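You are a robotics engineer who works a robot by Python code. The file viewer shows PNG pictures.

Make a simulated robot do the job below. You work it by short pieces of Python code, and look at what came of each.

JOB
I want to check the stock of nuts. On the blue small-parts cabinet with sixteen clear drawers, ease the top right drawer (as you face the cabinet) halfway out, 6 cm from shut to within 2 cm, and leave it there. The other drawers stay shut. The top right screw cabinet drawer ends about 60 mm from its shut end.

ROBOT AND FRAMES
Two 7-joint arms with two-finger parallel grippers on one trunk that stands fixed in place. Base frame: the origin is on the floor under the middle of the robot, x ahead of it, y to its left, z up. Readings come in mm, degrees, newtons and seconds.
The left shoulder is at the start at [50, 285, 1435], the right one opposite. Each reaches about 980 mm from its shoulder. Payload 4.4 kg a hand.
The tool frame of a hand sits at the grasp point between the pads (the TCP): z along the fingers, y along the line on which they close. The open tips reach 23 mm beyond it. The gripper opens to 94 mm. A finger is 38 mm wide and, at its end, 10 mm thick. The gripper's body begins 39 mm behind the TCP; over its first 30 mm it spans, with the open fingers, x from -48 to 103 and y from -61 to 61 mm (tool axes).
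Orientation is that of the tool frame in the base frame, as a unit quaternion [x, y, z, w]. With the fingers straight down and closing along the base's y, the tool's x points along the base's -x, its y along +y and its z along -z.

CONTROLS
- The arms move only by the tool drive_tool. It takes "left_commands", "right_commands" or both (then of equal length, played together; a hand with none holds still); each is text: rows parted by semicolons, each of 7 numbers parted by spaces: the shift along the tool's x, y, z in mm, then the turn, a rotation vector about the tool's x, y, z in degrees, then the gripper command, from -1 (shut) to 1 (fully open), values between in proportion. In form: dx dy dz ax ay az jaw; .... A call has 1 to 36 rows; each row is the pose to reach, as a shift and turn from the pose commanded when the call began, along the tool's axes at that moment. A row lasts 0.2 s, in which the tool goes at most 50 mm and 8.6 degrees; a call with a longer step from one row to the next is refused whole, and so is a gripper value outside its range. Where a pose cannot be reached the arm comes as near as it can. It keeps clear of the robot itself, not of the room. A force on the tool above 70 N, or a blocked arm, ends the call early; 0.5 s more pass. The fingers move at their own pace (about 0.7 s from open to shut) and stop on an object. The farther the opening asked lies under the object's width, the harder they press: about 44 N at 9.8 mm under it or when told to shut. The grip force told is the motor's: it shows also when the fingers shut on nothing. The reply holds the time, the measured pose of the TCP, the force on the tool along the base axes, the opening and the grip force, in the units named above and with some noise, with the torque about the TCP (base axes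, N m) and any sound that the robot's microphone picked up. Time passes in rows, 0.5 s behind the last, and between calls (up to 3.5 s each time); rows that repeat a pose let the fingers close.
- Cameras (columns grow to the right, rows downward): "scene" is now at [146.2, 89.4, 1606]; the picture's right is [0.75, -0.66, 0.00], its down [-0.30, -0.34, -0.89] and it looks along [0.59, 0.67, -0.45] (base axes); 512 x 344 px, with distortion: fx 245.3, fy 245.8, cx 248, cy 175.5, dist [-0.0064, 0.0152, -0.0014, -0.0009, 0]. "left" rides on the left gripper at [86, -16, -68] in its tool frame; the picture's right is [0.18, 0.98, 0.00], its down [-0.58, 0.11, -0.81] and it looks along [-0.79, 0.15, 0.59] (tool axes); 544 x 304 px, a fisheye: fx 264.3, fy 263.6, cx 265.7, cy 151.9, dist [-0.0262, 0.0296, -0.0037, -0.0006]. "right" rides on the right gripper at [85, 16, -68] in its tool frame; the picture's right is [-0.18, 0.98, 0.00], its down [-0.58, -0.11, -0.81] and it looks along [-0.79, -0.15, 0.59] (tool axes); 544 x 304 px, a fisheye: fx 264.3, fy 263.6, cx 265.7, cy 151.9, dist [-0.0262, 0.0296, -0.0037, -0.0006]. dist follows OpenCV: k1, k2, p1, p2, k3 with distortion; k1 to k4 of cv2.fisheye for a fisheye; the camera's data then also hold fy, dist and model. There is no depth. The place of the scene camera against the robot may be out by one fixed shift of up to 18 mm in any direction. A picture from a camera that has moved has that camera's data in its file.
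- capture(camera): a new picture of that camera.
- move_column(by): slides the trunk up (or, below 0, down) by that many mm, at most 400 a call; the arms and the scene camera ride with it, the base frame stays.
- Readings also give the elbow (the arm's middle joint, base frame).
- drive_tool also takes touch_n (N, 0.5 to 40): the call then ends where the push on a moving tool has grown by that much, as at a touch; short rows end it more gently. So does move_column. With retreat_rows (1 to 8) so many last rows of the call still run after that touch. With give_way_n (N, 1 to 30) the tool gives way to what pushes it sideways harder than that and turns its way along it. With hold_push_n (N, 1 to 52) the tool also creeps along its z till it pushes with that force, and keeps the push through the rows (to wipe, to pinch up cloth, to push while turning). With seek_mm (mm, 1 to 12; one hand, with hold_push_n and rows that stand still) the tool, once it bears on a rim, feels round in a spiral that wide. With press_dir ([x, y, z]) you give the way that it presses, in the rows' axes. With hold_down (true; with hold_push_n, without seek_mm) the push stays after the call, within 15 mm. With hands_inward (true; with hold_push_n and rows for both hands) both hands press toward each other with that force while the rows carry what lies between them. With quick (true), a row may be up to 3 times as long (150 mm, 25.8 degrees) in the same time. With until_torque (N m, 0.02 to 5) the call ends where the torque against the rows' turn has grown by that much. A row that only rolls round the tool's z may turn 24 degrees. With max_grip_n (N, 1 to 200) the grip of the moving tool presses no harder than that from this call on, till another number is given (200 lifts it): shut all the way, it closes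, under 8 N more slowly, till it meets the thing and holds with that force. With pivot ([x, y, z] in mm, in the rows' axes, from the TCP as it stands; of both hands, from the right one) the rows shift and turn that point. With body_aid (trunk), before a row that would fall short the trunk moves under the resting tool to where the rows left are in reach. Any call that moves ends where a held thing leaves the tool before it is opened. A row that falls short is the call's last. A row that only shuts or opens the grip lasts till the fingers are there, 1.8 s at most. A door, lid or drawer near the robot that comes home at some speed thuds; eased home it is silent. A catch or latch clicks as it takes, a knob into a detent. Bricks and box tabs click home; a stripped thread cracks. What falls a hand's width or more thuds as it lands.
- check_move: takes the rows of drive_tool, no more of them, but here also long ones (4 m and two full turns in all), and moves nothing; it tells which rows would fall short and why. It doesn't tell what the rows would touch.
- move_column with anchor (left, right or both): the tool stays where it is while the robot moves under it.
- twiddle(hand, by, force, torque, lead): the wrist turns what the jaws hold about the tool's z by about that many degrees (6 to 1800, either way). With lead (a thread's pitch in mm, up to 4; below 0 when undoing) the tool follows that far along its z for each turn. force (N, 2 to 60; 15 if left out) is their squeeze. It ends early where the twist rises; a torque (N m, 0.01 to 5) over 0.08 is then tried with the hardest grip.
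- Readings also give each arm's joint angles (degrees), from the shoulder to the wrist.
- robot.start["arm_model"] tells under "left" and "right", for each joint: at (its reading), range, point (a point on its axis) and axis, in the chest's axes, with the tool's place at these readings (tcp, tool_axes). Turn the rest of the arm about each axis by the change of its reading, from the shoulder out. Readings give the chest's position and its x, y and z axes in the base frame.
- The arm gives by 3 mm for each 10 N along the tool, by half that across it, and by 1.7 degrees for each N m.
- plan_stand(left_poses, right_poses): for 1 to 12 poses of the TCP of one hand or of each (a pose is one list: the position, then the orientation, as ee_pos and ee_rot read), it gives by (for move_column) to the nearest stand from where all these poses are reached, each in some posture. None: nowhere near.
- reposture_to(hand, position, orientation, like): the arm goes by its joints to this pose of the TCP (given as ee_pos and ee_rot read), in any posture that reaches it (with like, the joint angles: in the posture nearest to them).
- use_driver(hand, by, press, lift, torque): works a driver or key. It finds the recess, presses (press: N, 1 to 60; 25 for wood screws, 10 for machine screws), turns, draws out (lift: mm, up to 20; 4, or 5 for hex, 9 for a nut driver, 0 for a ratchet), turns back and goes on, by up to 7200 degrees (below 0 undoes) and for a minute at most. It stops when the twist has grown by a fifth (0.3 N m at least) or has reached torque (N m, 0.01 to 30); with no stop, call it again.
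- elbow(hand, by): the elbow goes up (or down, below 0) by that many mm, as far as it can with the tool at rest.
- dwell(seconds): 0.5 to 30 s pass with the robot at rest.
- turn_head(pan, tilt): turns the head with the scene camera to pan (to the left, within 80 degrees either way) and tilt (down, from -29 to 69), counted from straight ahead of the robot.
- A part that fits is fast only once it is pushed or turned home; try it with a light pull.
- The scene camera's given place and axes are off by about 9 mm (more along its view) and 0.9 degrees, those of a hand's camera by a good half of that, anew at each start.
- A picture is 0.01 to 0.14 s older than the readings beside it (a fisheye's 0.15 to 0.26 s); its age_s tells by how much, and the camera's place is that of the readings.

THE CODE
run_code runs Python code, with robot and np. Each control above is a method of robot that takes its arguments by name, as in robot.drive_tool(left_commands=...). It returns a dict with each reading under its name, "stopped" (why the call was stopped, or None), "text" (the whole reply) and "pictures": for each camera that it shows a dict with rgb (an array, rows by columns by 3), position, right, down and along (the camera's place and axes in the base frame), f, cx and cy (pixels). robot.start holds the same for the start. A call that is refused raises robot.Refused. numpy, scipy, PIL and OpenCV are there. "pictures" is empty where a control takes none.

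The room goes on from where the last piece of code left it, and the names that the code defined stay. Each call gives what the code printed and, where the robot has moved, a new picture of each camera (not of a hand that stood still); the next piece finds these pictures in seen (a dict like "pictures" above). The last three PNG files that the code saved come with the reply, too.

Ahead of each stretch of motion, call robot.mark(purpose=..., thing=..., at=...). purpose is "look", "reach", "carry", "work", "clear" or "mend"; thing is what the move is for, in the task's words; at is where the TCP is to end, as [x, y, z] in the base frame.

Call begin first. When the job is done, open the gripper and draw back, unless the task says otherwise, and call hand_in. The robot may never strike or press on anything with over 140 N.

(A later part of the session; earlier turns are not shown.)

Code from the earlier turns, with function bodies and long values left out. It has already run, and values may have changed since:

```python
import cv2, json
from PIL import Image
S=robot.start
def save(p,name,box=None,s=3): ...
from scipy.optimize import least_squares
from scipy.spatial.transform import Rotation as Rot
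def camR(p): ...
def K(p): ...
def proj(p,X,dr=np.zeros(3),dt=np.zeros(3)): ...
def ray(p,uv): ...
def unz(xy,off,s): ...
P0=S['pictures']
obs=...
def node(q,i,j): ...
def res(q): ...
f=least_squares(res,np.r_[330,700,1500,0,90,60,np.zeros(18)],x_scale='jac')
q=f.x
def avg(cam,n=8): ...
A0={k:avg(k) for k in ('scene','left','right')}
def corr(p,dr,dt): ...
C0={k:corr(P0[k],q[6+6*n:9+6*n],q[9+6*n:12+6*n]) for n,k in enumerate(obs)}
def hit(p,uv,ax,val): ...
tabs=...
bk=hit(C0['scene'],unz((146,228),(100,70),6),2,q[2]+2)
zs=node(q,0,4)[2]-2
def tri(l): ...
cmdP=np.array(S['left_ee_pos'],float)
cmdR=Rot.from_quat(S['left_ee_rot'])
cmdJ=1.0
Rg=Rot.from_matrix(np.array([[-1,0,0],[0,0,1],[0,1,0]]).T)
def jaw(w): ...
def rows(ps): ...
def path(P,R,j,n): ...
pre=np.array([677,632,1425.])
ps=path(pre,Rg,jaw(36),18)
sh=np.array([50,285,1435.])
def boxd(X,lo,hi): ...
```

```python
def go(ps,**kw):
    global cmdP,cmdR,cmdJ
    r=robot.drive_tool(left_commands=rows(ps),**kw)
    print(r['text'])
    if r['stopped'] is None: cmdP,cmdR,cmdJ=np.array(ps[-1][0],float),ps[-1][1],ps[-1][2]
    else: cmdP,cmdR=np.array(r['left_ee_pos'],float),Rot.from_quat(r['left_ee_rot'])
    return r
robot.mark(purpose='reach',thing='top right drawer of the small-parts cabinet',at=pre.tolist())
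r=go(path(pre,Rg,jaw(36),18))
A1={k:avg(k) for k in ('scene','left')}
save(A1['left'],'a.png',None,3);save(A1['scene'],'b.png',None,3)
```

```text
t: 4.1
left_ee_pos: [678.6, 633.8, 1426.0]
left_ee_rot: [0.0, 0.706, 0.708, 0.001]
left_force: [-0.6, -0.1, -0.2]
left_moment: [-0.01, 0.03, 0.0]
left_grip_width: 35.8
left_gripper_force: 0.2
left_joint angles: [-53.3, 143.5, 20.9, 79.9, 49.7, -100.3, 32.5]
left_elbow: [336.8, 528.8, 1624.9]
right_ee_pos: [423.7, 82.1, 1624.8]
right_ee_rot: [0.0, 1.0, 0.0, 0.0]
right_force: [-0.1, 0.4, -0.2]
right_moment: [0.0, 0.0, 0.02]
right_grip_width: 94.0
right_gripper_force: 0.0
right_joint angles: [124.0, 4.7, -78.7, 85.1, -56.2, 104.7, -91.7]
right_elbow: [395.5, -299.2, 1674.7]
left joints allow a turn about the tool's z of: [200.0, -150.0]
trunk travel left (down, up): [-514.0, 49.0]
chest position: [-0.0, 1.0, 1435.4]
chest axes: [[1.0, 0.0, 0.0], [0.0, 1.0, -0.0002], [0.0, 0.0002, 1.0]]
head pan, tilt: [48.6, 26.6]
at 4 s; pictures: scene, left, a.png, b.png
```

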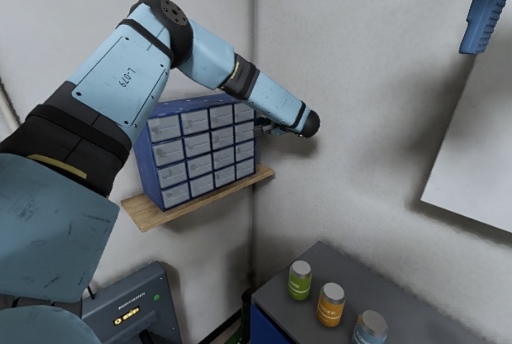

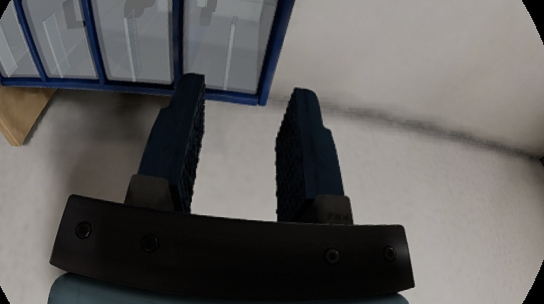

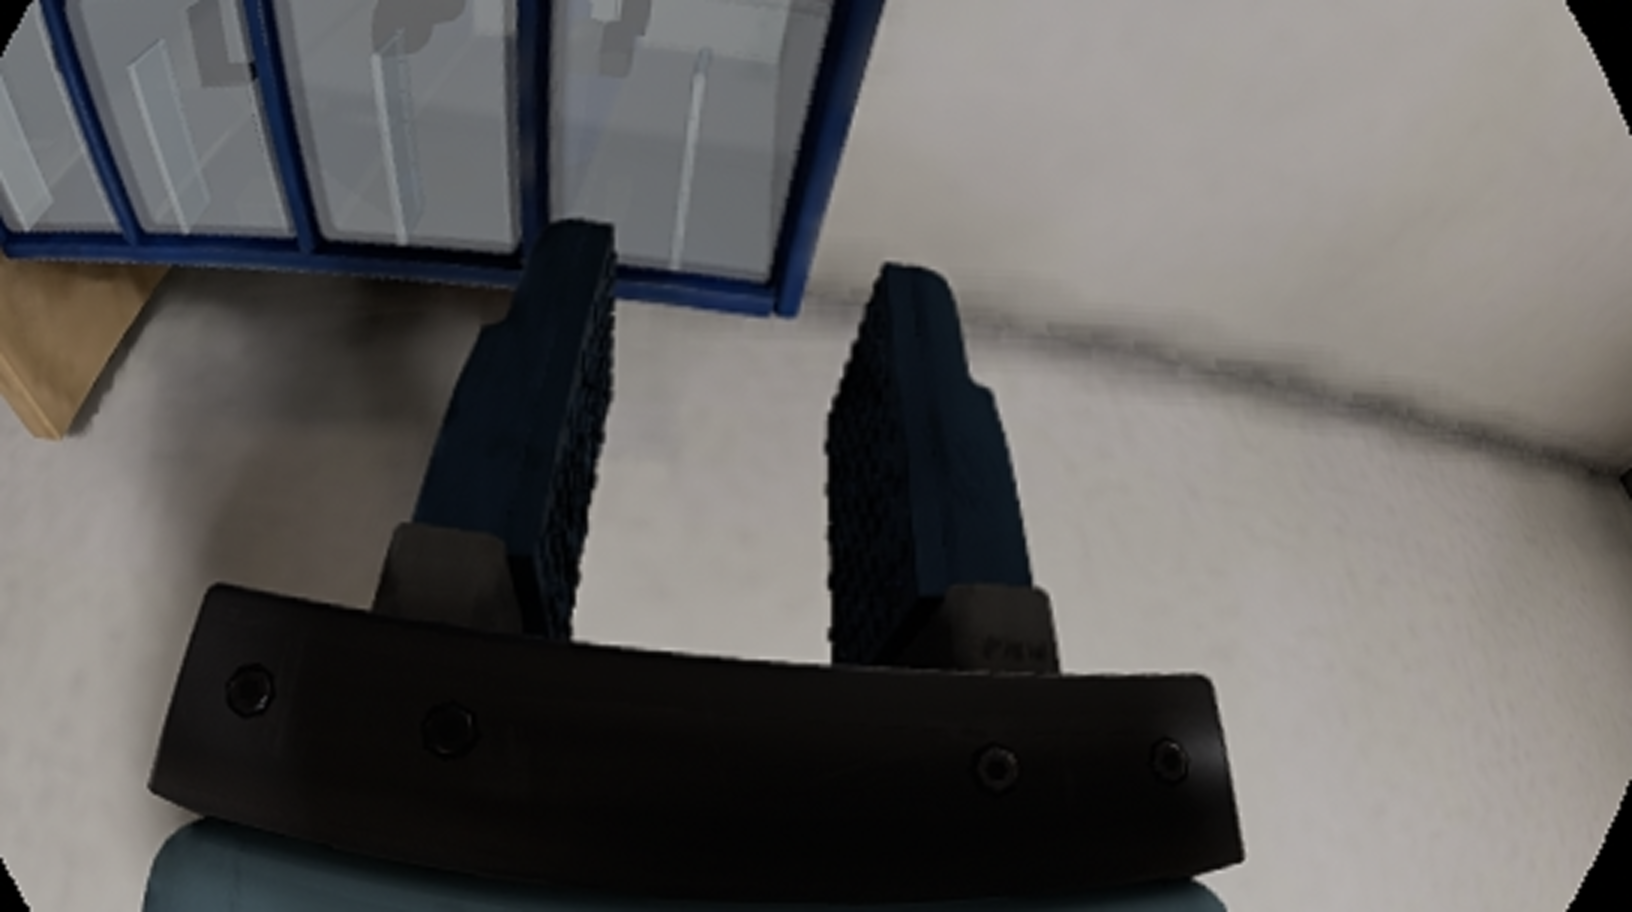

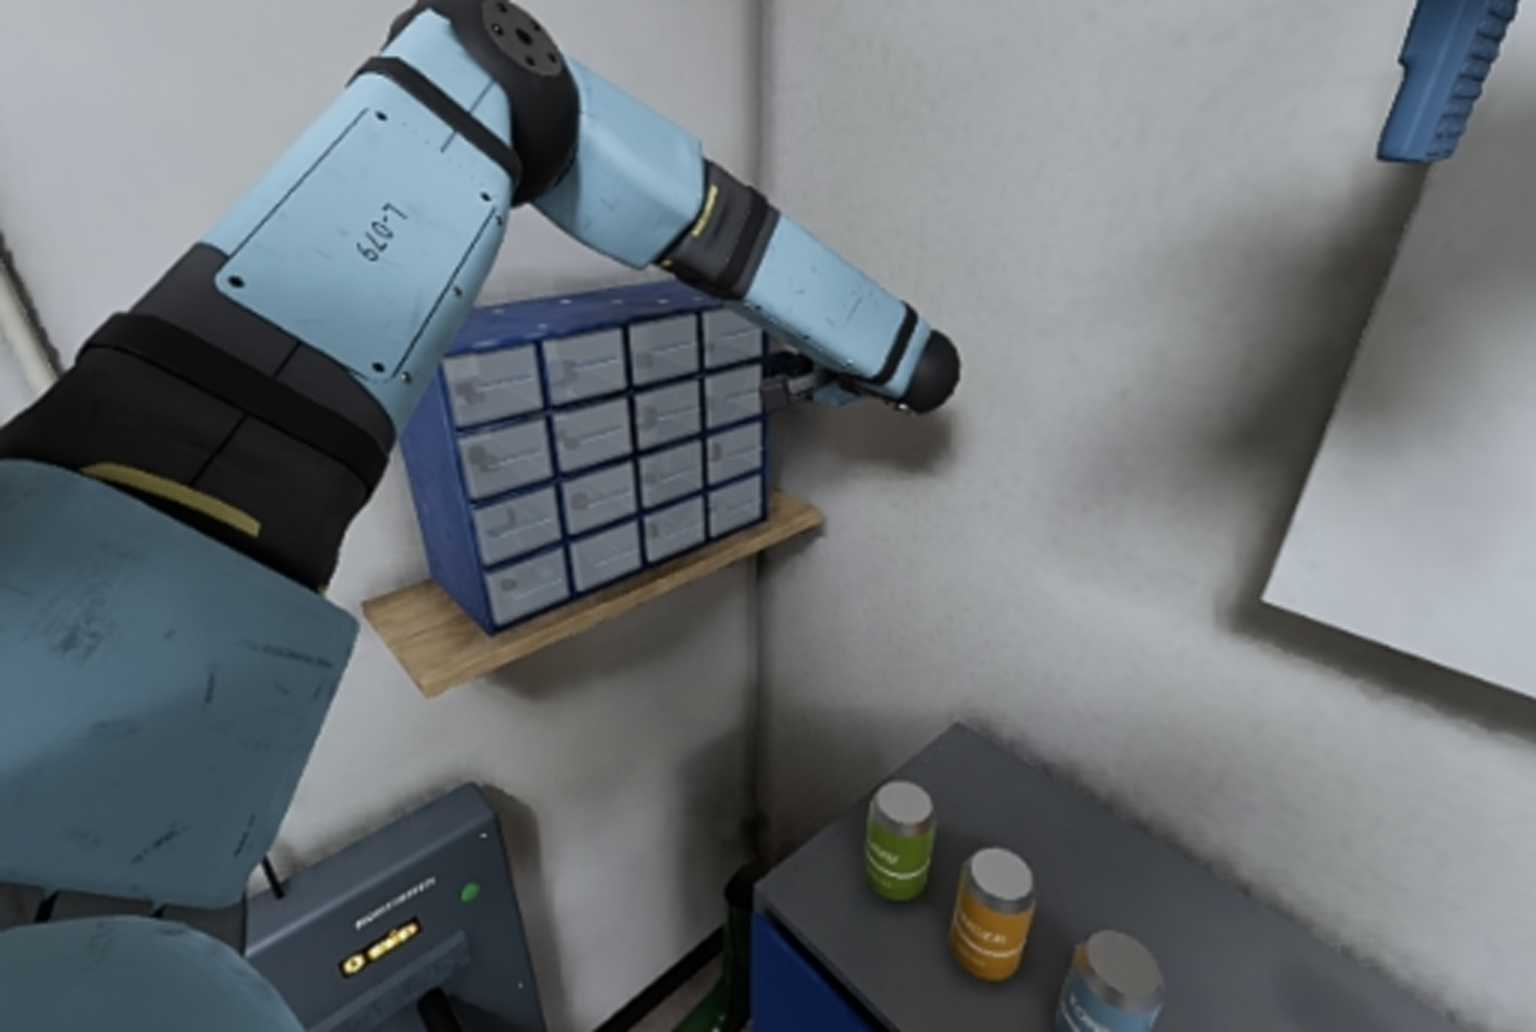

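```python
def save2(p,name,box,s,g=1.0,lo=0,hi=255,pts=None):
    im=p['rgb'][box[1]:box[3],box[0]:box[2]].astype(float)
    im=(np.clip((im-lo)/(hi-lo),0,1)**g*255).astype(np.uint8)
    im=cv2.resize(im,None,fx=s,fy=s,interpolation=cv2.INTER_CUBIC)
    if pts is not None:
        for u in pts:
            c=((np.array(u)-box[:2]+.5)*s-.5).round().astype(int); cv2.circle(im,tuple(map(int,c)),3,(255,0,0),-1)
    Image.fromarray(im).save(name)
L1=A1['left']; print({k:v for k,v in L1.items() if k!='rgb'})
Lc=corr(L1,q[12:15],q[15:18])
pts=[node(q,4,j) for j in range(5)]+[node(q,3.5,j+.5)+np.array([sx*26,dy,4]) for j in range(4) for sx in(-1,1) for dy in (0,-14)]
save2(L1,'a.png',(160,0,310,120),9,1,0,170,proj(Lc,pts))
save2(L1,'b.png',(0,0,160,110),9,1,0,170,proj(Lc,pts))
save2(L1,'c.png',(150,60,350,230),7,.55,0,200)
```

```text
{'position': array([ 591.4,  563.8, 1409.9]), 'right': array([-0.1862, -0.001 ,  0.9826]), 'down': array([ 0.5811, -0.8065,  0.1094]), 'along': array([0.7923, 0.5913, 0.1507]), 'f': 264.3, 'cx': 265.7, 'cy': 151.9, 'fy': 263.6, 'dist': array([-0.0262,  0.0296, -0.0037, -0.0006]), 'model': 'fisheye', 'age_s': 0.196}
at 4 s; pictures: a.png, b.png, c.png
```

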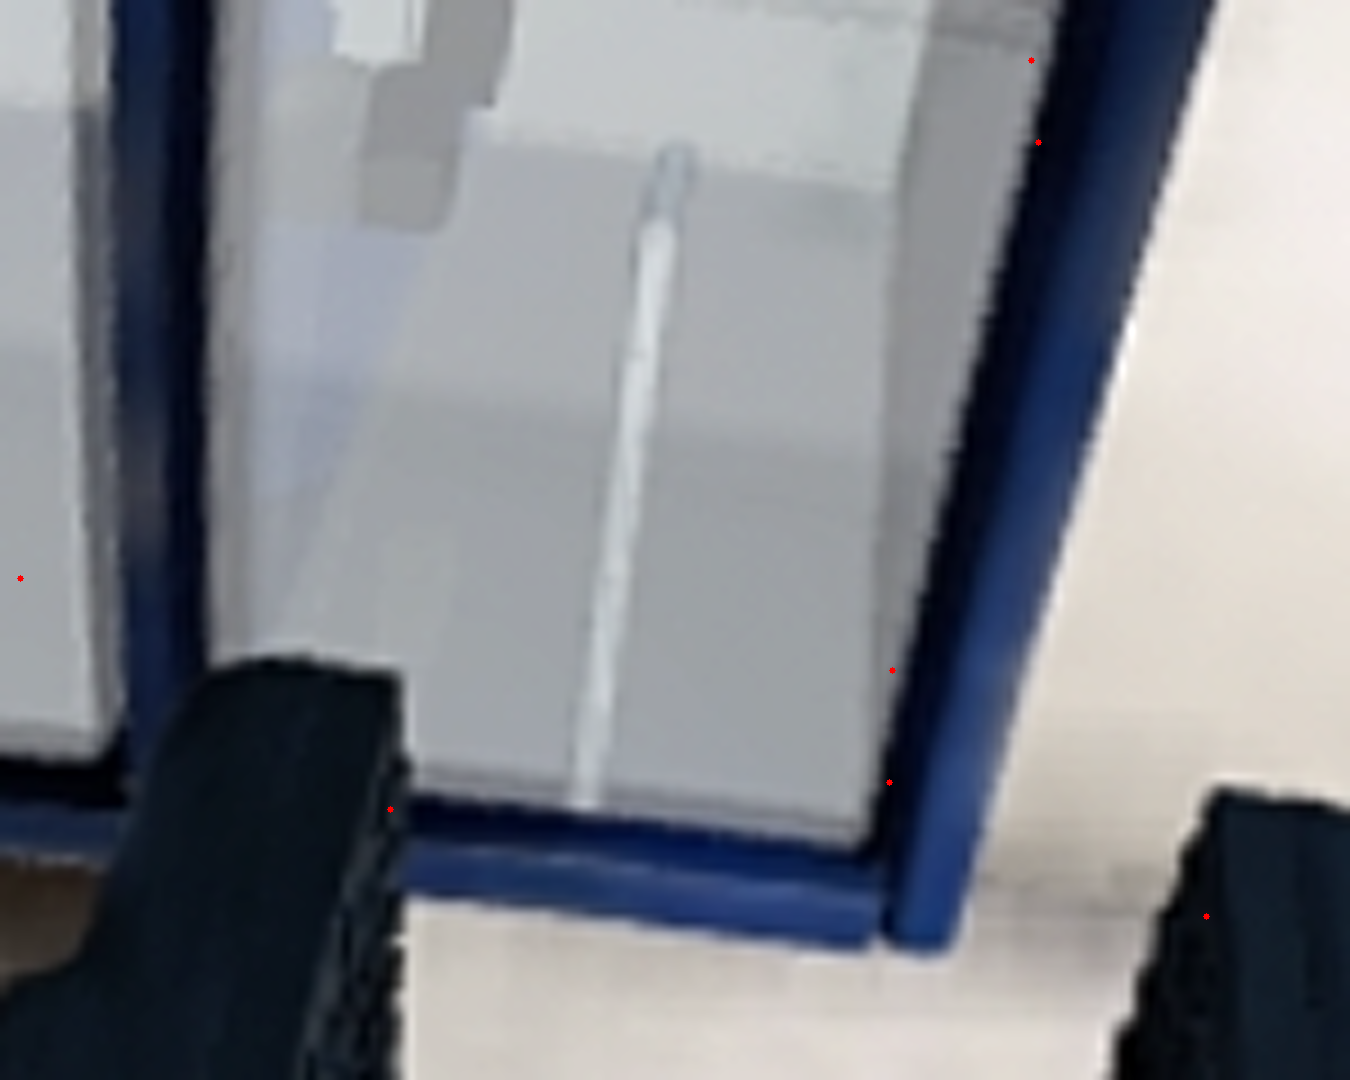

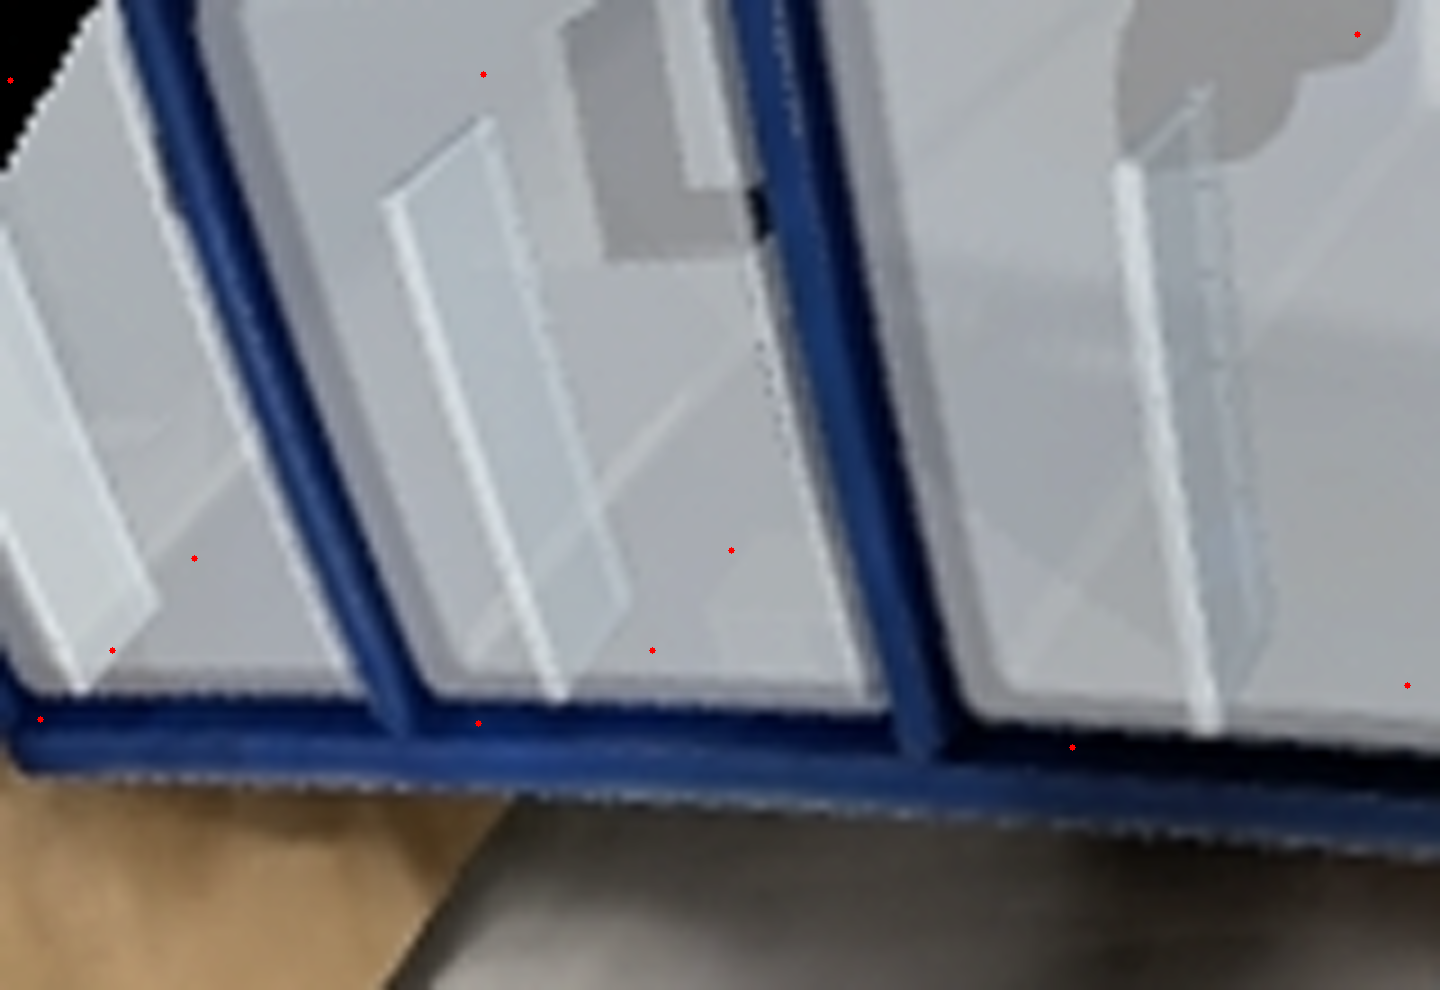

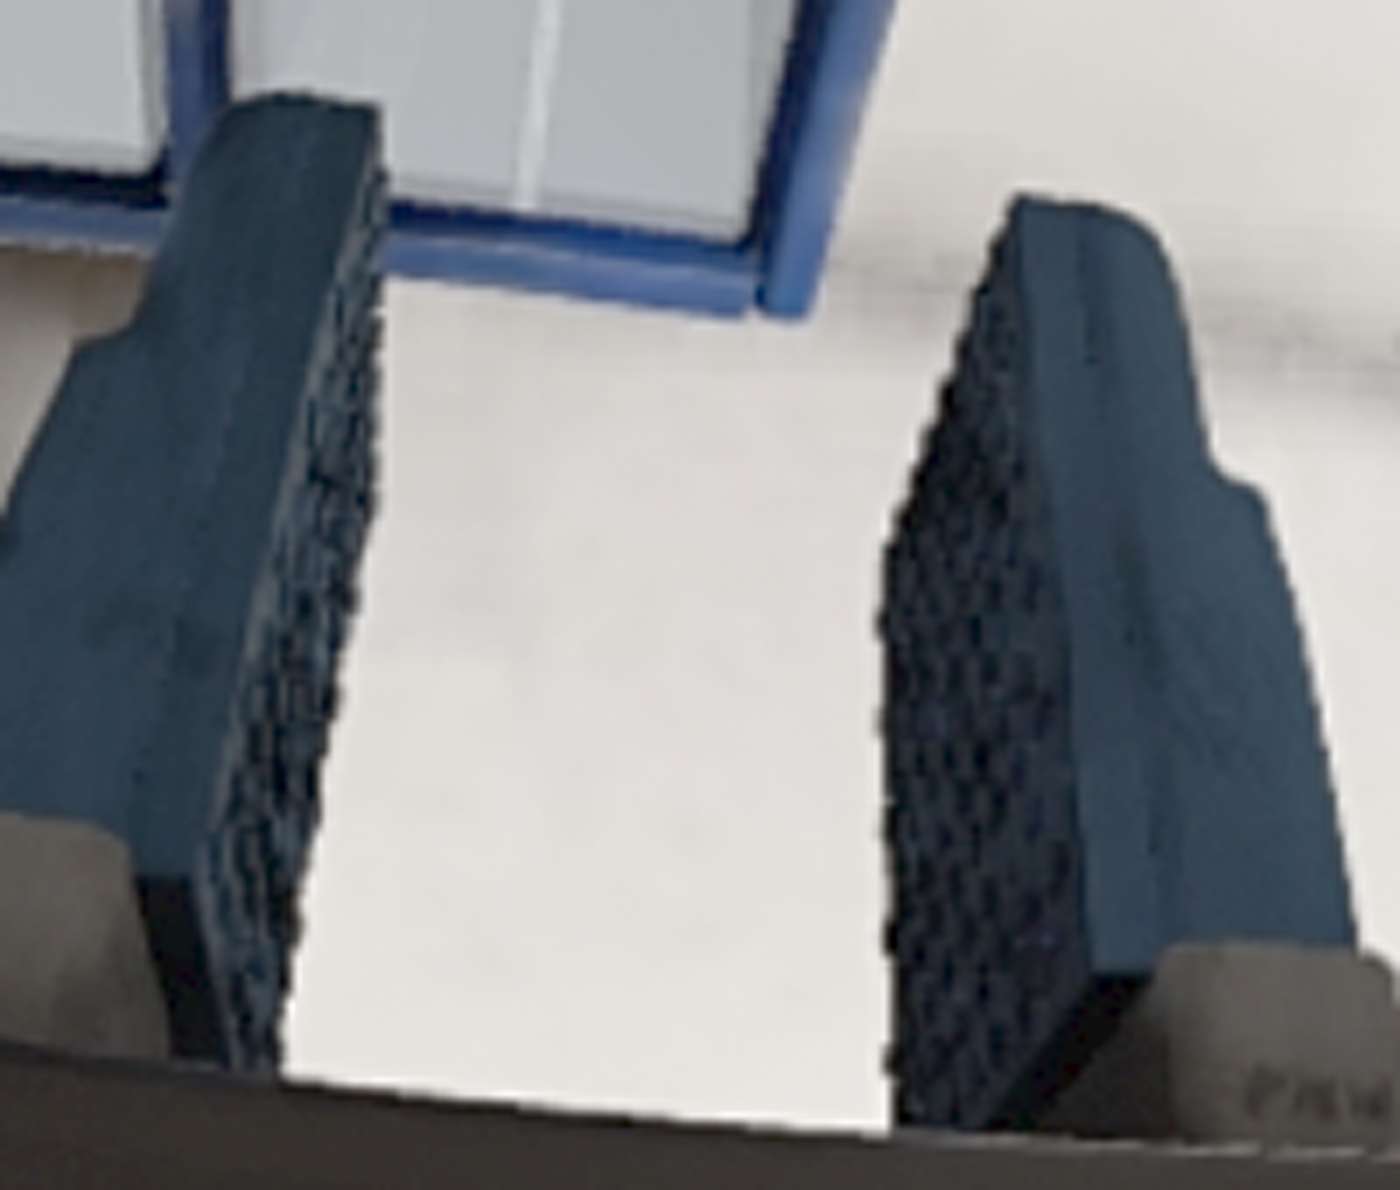

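```python
r1=robot.capture(camera='left')
T1=np.array(r1['left_ee_pos']); R1=Rot.from_quat(r1['left_ee_rot']); print(T1,r1['left_ee_rot'])
print('cam in tool',R1.inv().apply(L1['position']-T1))
for sy,xy in((-1,(380,103)),(1,(1015,195))):
    print(proj(L1,T1+R1.apply([19,sy*17.9,23])),unz(xy,(150,60),7))
T0=np.array(S['left_ee_pos']);R0=Rot.from_quat(S['left_ee_rot'])
for sy,xy in((-1,(416,207)),(1,(1078,296))):
    print(proj(A0['left'],T0+R0.apply([19,sy*47,23])),unz(xy,(0,0),3))
# observations: (picture, camera index, kind, args, pixel)
O=[]
for n,(k,(o,off,s)) in enumerate(obs.items()):
    for ij,xy in o.items(): O.append((A0[k],n,'n',ij,unz(xy,off,s)))
for j,t in enumerate(tabs):
    for (sx,out),xy in zip([(-1,1),(-1,0),(1,1),(1,0)],t): O.append((A0['left'],1,'t',(.5,j+.5,sx,out),unz(xy,(350,0),8)))
for a,xy in [((3.5,.5,-1,1),(658,222)),((3.5,.5,-1,0),(678,147)),((3.5,.5,1,1),(586,808))]: O.append((L1,1,'t',a,unz(xy,(160,0),9)))
for a,xy in [((3.5,1.5,-1,1),(1126,165)),((3.5,1.5,-1,0),(1205,90)),((3.5,1.5,1,1),(1210,732)),((3.5,1.5,1,0),(1262,630)),((3.5,2.5,-1,1),(390,203)),((3.5,2.5,-1,0),(485,120)),((3.5,2.5,1,1),(560,700)),((3.5,2.5,1,0),(624,605)),((3.5,3.5,1,1),(82,692)),((3.5,3.5,1,0),(155,603))]: O.append((L1,1,'t',a,unz(xy,(0,0),9)))
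O+=[(L1,1,'n',(4,0),unz((925,908),(160,0),9)),(L1,1,'n',(4,2),unz((930,785),(0,0),9)),(L1,1,'n',(4,3),unz((415,760),(0,0),9)),(L1,1,'n',(4,4),unz((15,750),(0,0),9))]
def pt(q,kind,a):
    if kind=='n': return node(q,*a)
    u=np.array([np.cos(q[3]),np.sin(q[3]),0]); v=np.array([-u[1],u[0],0])
    hw,rec,dep,dz=q[24:28]
    return node(q,a[0],a[1])+u*a[2]*hw+v*(rec-dep*a[3])+np.array([0,0,dz])
def res2(q):
    r=[]
    for p,n,kind,a,uv in O:
        r+=list((proj(p,a if kind=='x' else pt(q,kind,a),q[6+6*n:9+6*n],q[9+6*n:12+6*n])[0]-uv)/(.5 if kind!='x' else 1.5))
    for n in range(3):
        sc=1 if n==0 else .55
        r+=list(q[6+6*n:9+6*n]/np.radians(.55*sc))+list(q[9+6*n:12+6*n]/(6*sc))
    return np.array(r)
f=least_squares(res2,np.r_[q,26,2,14,3],x_scale='jac'); q2=f.x
np.set_printoptions(suppress=True,precision=3)
print(q2[:6],q2[24:]);print(q2[6:24].reshape(3,6));print(f.fun.round(1))
print(pt(q2,'t',(3.5,.5,0,0)),pt(q2,'t',(3.5,.5,0,1)))
```

```text
Traceback (most recent call last):
  File "code7", line 3, in <module>
    T1=np.array(r1['left_ee_pos']); R1=Rot.from_quat(r1['left_ee_rot']); print(T1,r1['left_ee_rot'])
                ~~^^^^^^^^^^^^^^^
KeyError: 'left_ee_pos'
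at 4 s; pictures: none, as the robot has not moved
```

```python
print(r1['text'])
T1=np.array(r['left_ee_pos']); R1=Rot.from_quat(r['left_ee_rot'])
print('cam in tool',R1.inv().apply(L1['position']-T1))
for sy,xy in((-1,(380,103)),(1,(1015,195))):
    print(proj(L1,T1+R1.apply([19,sy*17.9,23])),unz(xy,(150,60),7))
T0=np.array(S['left_ee_pos']);R0=Rot.from_quat(S['left_ee_rot'])
print('cam in tool',R0.inv().apply(A0['left']['position']-T0))
for sy,xy in((-1,(416,207)),(1,(1078,296))):
    print(proj(A0['left'],T0+R0.apply([19,sy*47,23])),unz(xy,(0,0),3))
O=[]
for n,(k,(o,off,s)) in enumerate(obs.items()):
    for ij,xy in o.items(): O.append((A0[k],n,'n',ij,unz(xy,off,s)))
for j,t in enumerate(tabs):
    for (sx,out),xy in zip([(-1,1),(-1,0),(1,1),(1,0)],t): O.append((A0['left'],1,'t',(.5,j+.5,sx,out),unz(xy,(350,0),8)))
for a,xy in [((3.5,.5,-1,1),(658,222)),((3.5,.5,-1,0),(678,147)),((3.5,.5,1,1),(586,808))]: O.append((L1,1,'t',a,unz(xy,(160,0),9)))
for a,xy in [((3.5,1.5,-1,1),(1126,165)),((3.5,1.5,-1,0),(1205,90)),((3.5,1.5,1,1),(1210,732)),((3.5,1.5,1,0),(1262,630)),((3.5,2.5,-1,1),(390,203)),((3.5,2.5,-1,0),(485,120)),((3.5,2.5,1,1),(560,700)),((3.5,2.5,1,0),(624,605)),((3.5,3.5,1,1),(82,692)),((3.5,3.5,1,0),(155,603))]: O.append((L1,1,'t',a,unz(xy,(0,0),9)))
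O+=[(L1,1,'n',(4,0),unz((925,908),(160,0),9)),(L1,1,'n',(4,2),unz((930,785),(0,0),9)),(L1,1,'n',(4,3),unz((415,760),(0,0),9)),(L1,1,'n',(4,4),unz((15,750),(0,0),9))]
def pt(q,kind,a):
    if kind=='n': return node(q,*a)
    u=np.array([np.cos(q[3]),np.sin(q[3]),0]); v=np.array([-u[1],u[0],0])
    hw,rec,dep,dz=q[24:28]
    return node(q,a[0],a[1])+u*a[2]*hw+v*(rec-dep*a[3])+np.array([0,0,dz])
def res2(q):
    r=[]
    for p,n,kind,a,uv in O:
        r+=list((proj(p,a if kind=='x' else pt(q,kind,a),q[6+6*n:9+6*n],q[9+6*n:12+6*n])[0]-uv)/(.5 if kind!='x' else 1.5))
    for n in range(3):
        sc=1 if n==0 else .55
        r+=list(q[6+6*n:9+6*n]/np.radians(.55*sc))+list(q[9+6*n:12+6*n]/(6*sc))
    return np.array(r)
f=least_squares(res2,np.r_[q,26,2,14,3],x_scale='jac'); q2=f.x
np.set_printoptions(suppress=True,precision=3)
print(q2[:6],q2[24:]);print(q2[6:24].reshape(3,6));print(f.fun.round(1))
print(pt(q2,'t',(3.5,.5,0,0)),pt(q2,'t',(3.5,.5,0,1)))
```

```text
taken
cam in tool [ 87.1234159  -15.77845816 -70.16837364]
[[231.87766294  69.25832284]] [203.85714286  74.28571429]
[[311.77774861  81.53303234]] [294.57142857  87.42857143]
cam in tool [ 86.  -16.3 -68.3]
[[166.3412644   63.28951962]] [138.33333333  68.66666667]
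[[370.59790218  93.99315741]] [359.          98.33333333]
[ 353.794  734.438 1444.931    0.004   96.993   72.445] [26.938 -1.079 14.614  5.155]
[[ 0.016  0.005 -0.007 -1.966  5.189 -9.022]
 [-0.011 -0.002  0.     9.652 -1.67   4.729]
 [ 0.     0.002 -0.002  0.158  1.047  1.142]]
[ 0.   0.3  0.8  0.6  0.7  0.6 -0.1 -0.3  0.3 -0.7  0.5 -0.9  0.3 -0.1
  0.2  0.1  0.5  0.3 -0.9 -0.4 -0.6  0.5 -0.9  0.5 -0.5 -0.1 -0.8  3.4
 -1.9  0.2 -2.   1.5 -1.3  1.6 -1.   0.9  1.1 -0.9  0.2 -0.7  0.1  0.6
 -0.3  0.1  0.6 -0.8  0.7 -1.6  0.7 -1.1  0.8 -1.7  0.4 -0.5  0.3 -0.5
  0.1  0.1  0.2 -0.8  0.4 -0.3 -0.2  0.  -0.1  0.4 -0.6 -0.2  0.1  0.1
 -0.   0.6  1.4  0.1  1.4 -0.6  0.9  1.   0.8 -0.5  0.8 -0.9 -0.4  0.5
 -0.9 -0.7 -0.  -0.7  0.8 -0.3 -0.5  0.1 -0.1  0.5 -0.7  0.1  1.1  0.4
 -0.4  1.1 -0.1  1.7 -2.1  1.   0.7 -2.  -0.8 -1.2  0.9 -0.3  1.7  0.5
 -0.7 -0.3  0.9 -1.5 -2.  -0.3  0.1  2.9 -0.5  1.4  0.   0.3 -0.4  0.
  0.3  0.3]
[ 693.27   734.562 1413.863] [ 693.322  719.948 1413.863]
at 4 s; pictures: none, as the robot has not moved
```

```python
save2(A0['left'],'a.png',(30,55,190,285),6,.55,0,200)
save2(A0['left'],'b.png',(300,80,440,304),6,.55,0,200)
save2(L1,'c.png',(110,160,370,240),6,.55,0,200)
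```

```text
at 4 s; pictures: a.png, b.png, c.png
```

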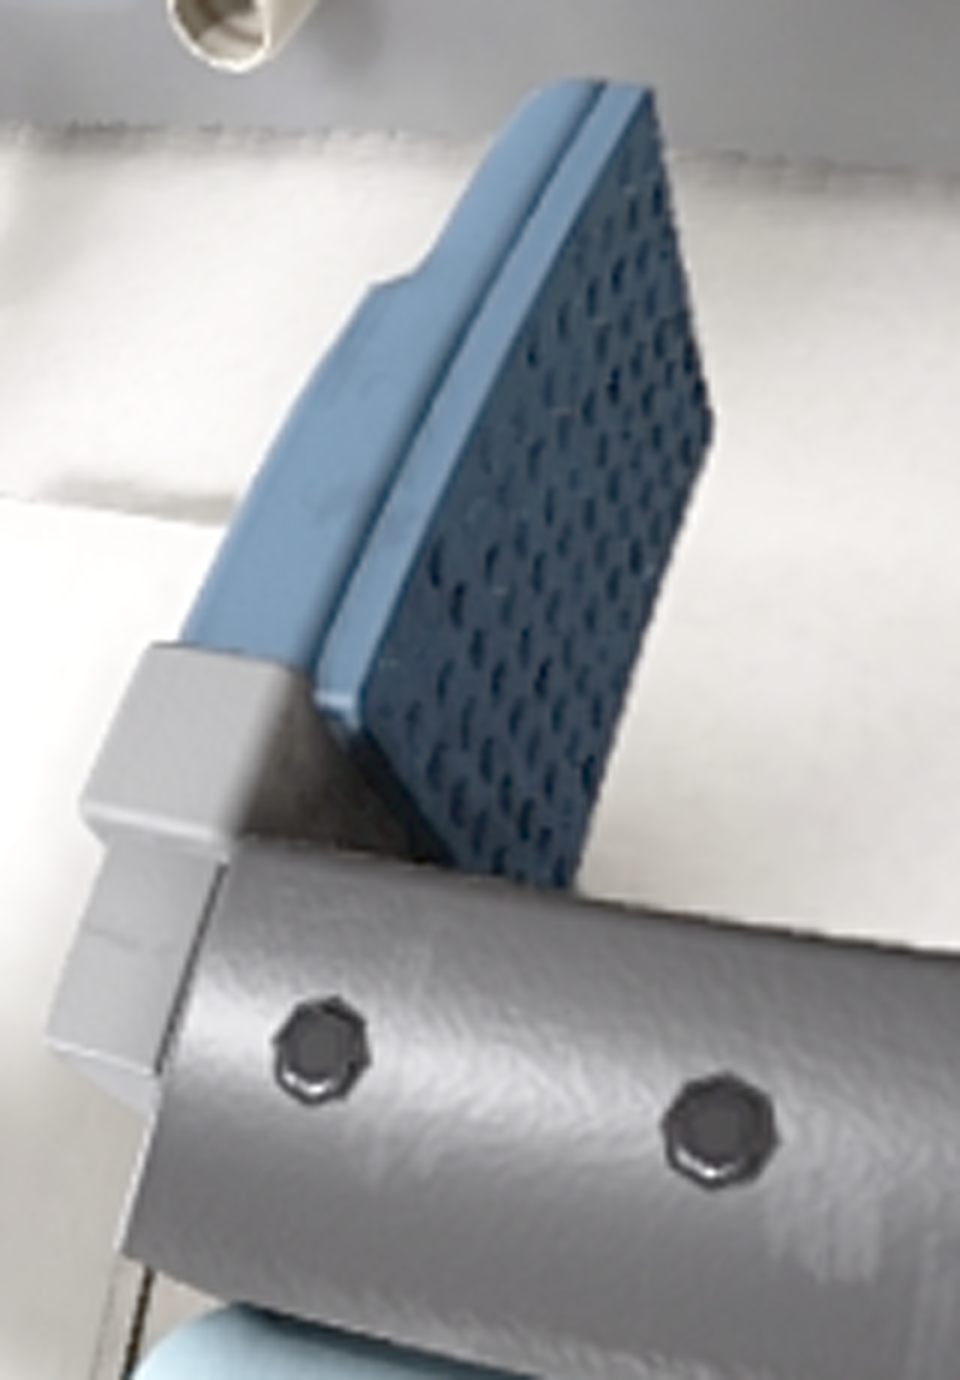

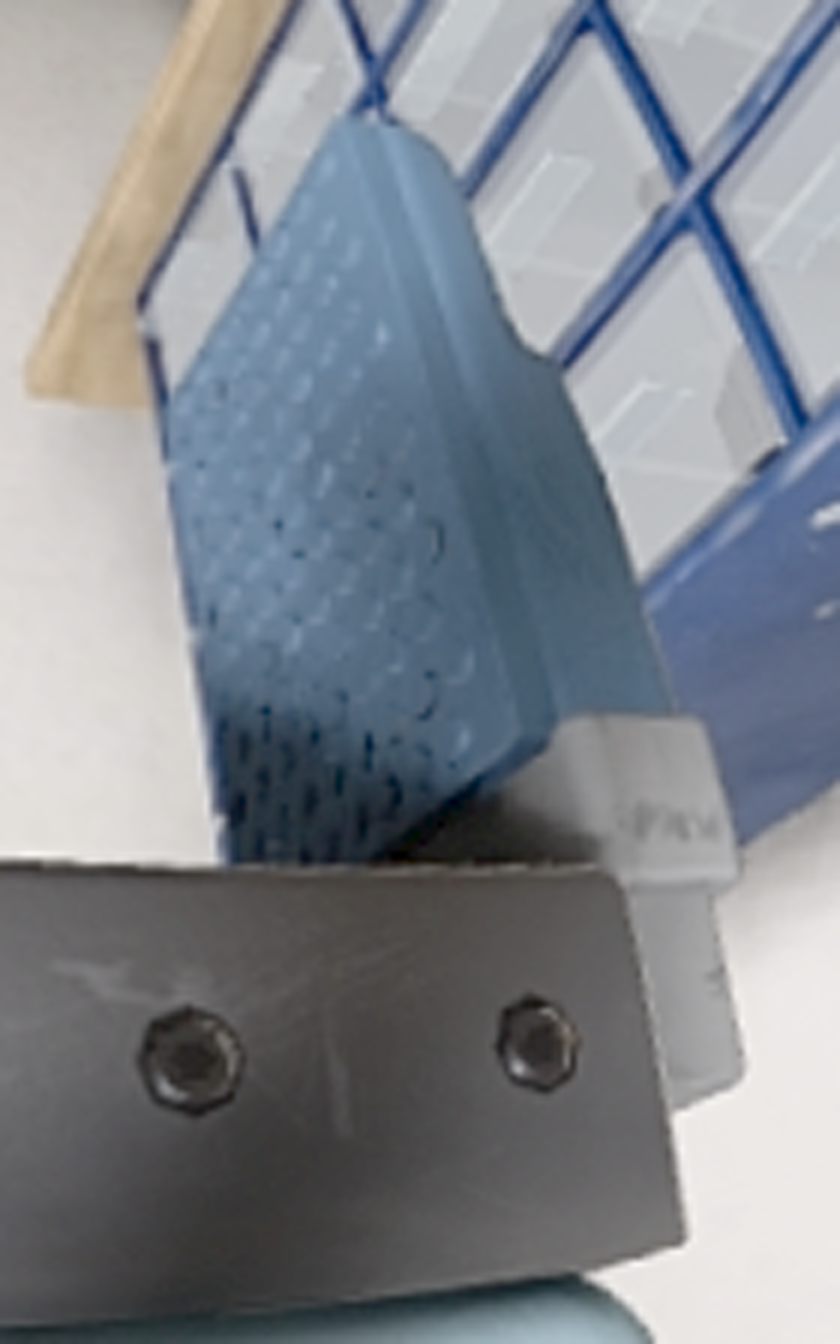

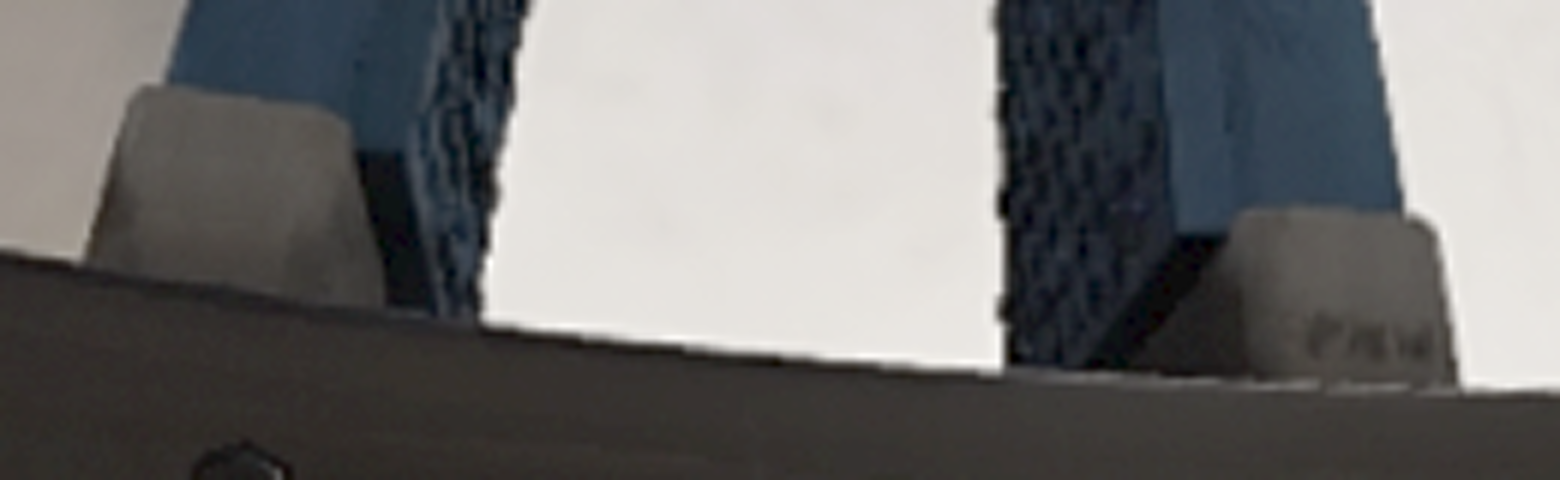

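```python
LA=A0['left']
a_=lambda xy:unz(xy,(30,55),6); b_=lambda xy:unz(xy,(300,80),6); c_=lambda xy:unz(xy,(110,160),6); d_=lambda xy:unz(xy,(150,60),7)
# feature: init (x,dy,z), prior sigma, obs [(half opening, side, uv)]
F=[((19,1,23),(1,2,.7),[(47,-1,a_((652,86))),(47,1,b_((340,117))),(17.9,-1,d_((380,103))),(17.9,1,d_((1015,195)))]),
((-19,1,23),(1,2,1),[(47,-1,a_((716,425))),(47,1,b_((166,405))),(17.9,1,d_((882,545)))]),
((19,1,-23),(1,2,20),[(47,-1,a_((357,705))),(47,1,b_((520,742))),(17.9,-1,c_((408,152))),(17.9,1,c_((1175,234)))]),
((19,15,-23),(20,20,20),[(47,-1,a_((150,642))),(47,1,b_((703,715))),(17.9,-1,c_((137,85))),(17.9,1,c_((1432,217)))]),
((19,13,5),(20,20,20),[(47,-1,a_((372,287))),(47,1,b_((555,360))),(17.9,-1,d_((76,343))),(17.9,1,d_((1261,487)))]),
((30,35,-50),(20,20,20),[(0,-1,a_((322,1050))),(0,1,b_((538,1043)))]),
((30,20,-50),(20,20,20),[(0,-1,a_((720,1131))),(0,1,b_((191,1060)))]),
((30,45,-60),(20,20,20),[(0,-1,a_((122,1252))),(0,1,b_((688,1242)))])]
def res3(q):
    r=[]
    for p,n,kind,a,uv in O:
        sg=.5 if not(kind=='n' and (a[0] in(0,4) or a[1] in (0,4))) else 1.5
        ex=q[28:31] if p is not LA and n==1 else np.zeros(3)
        r+=list((proj(p,pt(q,kind,a),q[6+6*n:9+6*n]+ex,q[9+6*n:12+6*n])[0]-uv)/sg)
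    for k,(x0,sg,ob) in enumerate(F):
        x=q[31+3*k:34+3*k]
        for h,s,uv in ob: r+=list((proj(LA,T0+R0.apply([x[0],s*(h+x[1]),x[2]]),q[12:15],q[15:18])[0]-uv)/(.7 if k!=1 else 2))
        r+=list((x-x0)/np.array(sg))
    for n in range(3):
        sc=1 if n<2 else .7
        r+=list(q[6+6*n:9+6*n]/np.radians(.7*sc))+list(q[9+6*n:12+6*n]/(8*sc))
    r+=list(q[28:31]/np.radians(.15))
    return np.array(r)
f=least_squares(res3,np.r_[q2,0,0,0,np.ravel([x[0] for x in F])],x_scale='jac'); q3=f.x
print(q3[:6],q3[24:31]);print(q3[6:24].reshape(3,6));print(q3[31:].reshape(-1,3));print(f.fun.round(1))
print(pt(q3,'t',(3.5,.5,0,0)),pt(q3,'t',(3.5,.5,0,1)))
cov=np.linalg.inv(f.jac.T@f.jac); print(np.std([pt(x,'t',(3.5,.5,0,0)) for x in np.random.multivariate_normal(q3,cov,300)],0))
```

```text
[ 354.537  736.375 1444.48     0.003   96.943   72.925] [27.146 -2.327 14.649  5.867 -0.002  0.     0.   ]
[[ 0.016  0.004 -0.007 -2.486  5.661 -7.428]
 [-0.009 -0.001  0.002 10.161 -1.525  4.415]
 [ 0.001  0.002 -0.002  0.166  0.832  1.25 ]]
[[ 18.396   1.246  22.554]
 [-18.579   1.157  23.432]
 [ 19.136   0.728 -29.494]
 [ 20.34   14.627 -28.333]
 [ 18.603  13.348   0.364]
 [ 27.367  38.636 -49.444]
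 [ 27.466  21.163 -49.49 ]
 [ 27.462  45.494 -59.702]]
[-0.2  0.   0.5  0.3  0.4  0.5 -0.3 -0.3 -0.  -0.6  0.1 -0.8  0.1  0.1
 -0.1  0.4  0.2  0.5 -0.4 -0.4 -0.3  0.  -0.3  0.3 -0.3  0.1 -0.2  1.5
 -1.2  0.1 -1.2  1.2 -0.4  1.3 -0.1 -0.   0.7 -0.8  0.1 -0.4  0.1  0.3
 -0.2 -0.1  0.4 -0.   0.5 -0.8  0.1 -0.2  0.3 -0.8  0.3 -0.2  0.2 -0.2
 -0.3  0.5 -0.2 -0.3  0.3 -0.4 -0.3  0.  -0.4  0.5 -0.9 -0.   0.1 -0.2
  0.   0.4  1.3 -0.   1.3 -0.6  0.4  1.3  0.5 -0.1  0.3 -0.5 -0.6  0.5
 -1.  -0.6 -0.3 -0.7  0.5 -0.1 -0.3 -0.3  0.   0.2 -0.6 -0.3  1.1  0.2
 -0.1  0.4  0.1  1.2 -1.3 -0.4  0.1 -1.5 -0.2 -1.3  0.5 -1.  -0.2  0.4
 -0.4 -0.6 -0.2  0.4  0.2 -0.7 -0.6  0.1 -0.6  0.3 -0.1  0.  -0.4  0.1
  1.2  0.4  0.1  0.4 -0.5  0.5 -0.4 -1.1 -0.   0.9  0.1 -0.5  0.1 -0.1
 -0.3 -0.  -0.4 -0.1  0.4  0.   0.   0.   0.   0.1 -0.  -0.3  0.2 -0.1
 -0.   0.1  0.3 -0.4  0.4  0.5 -0.   0.  -0.2  0.  -0.   0.   0.  -0.1
  0.2  0.   0.  -0.1  0.   0.1 -0.1  0.1  0.   0.  -0.   0.   0.  -0.1
  0.   0.   1.3  0.4 -0.6 -0.3  0.7 -0.9 -0.8 -0.1  0.2  1.3 -0.2  0.6
  0.1  0.2 -0.2  0.   0.1  0.2 -0.7  0.   0.2]
[ 693.842  735.209 1413.884] [ 693.893  720.56  1413.884]
[0.838 0.87  0.424]
at 4 s; pictures: none, as the robot has not moved
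```

```python
tgt=np.array([693.5,692,1413.3])
robot.mark(purpose='reach',thing='tab of the top right drawer',at=[693.5,709,1413.3])
r=go(path(tgt,Rg,jaw(20),7))
L2=avg('left'); print(L2['position'],L2['right'],L2['along'])
def tool_of(p):
    Rt=camR(p).T@camR(LA)@R0.as_matrix()
    return p['position']-Rt@R0.inv().apply(LA['position']-T0),Rot.from_matrix(Rt)
print(tool_of(L2)[0])
cal=lambda p:corr(p,q3[12:15]+q3[28:31],q3[15:18])
pts=[node(q3,4,j) for j in range(5)]+[pt(q3,'t',(3.5,j+.5,sx,o)) for j in range(4) for sx in(-1,1) for o in (0,1)]
save2(L2,'a.png',(0,0,400,230),4,.8,0,200,proj(cal(L2),pts))
```

```text
t: 5.9
left_ee_pos: [693.4, 692.2, 1412.0]
left_ee_rot: [-0.002, 0.707, 0.708, -0.001]
left_force: [0.7, 0.7, 0.1]
left_moment: [-0.02, -0.01, -0.01]
left_grip_width: 19.4
left_gripper_force: 0.1
left_joint angles: [-56.9, 141.8, 19.9, 71.5, 47.7, -93.5, 30.3]
left_elbow: [341.9, 540.8, 1599.4]
right_ee_pos: [423.6, 81.8, 1624.8]
right_ee_rot: [0.0, 1.0, 0.0, 0.0]
right_force: [0.8, 0.7, 0.4]
right_moment: [0.02, 0.0, -0.01]
right_grip_width: 94.0
right_gripper_force: 0.1
right_joint angles: [124.0, 4.7, -78.7, 85.1, -56.2, 104.7, -91.7]
right_elbow: [395.5, -299.2, 1674.7]
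left joints allow a turn about the tool's z of: [200.0, -150.0]
trunk travel left (down, up): [-514.0, 49.0]
chest position: [-0.0, 0.7, 1435.4]
chest axes: [[1.0, 0.0, 0.0], [0.0, 1.0, 0.0], [0.0, 0.0, 1.0]]
head pan, tilt: [48.6, 26.6]
[ 606.6  622.4 1398.1] [-0.185 -0.001  0.983] [0.791 0.594 0.149]
[ 692.457  690.842 1414.559]
at 6 s; pictures: scene, left, a.png
```

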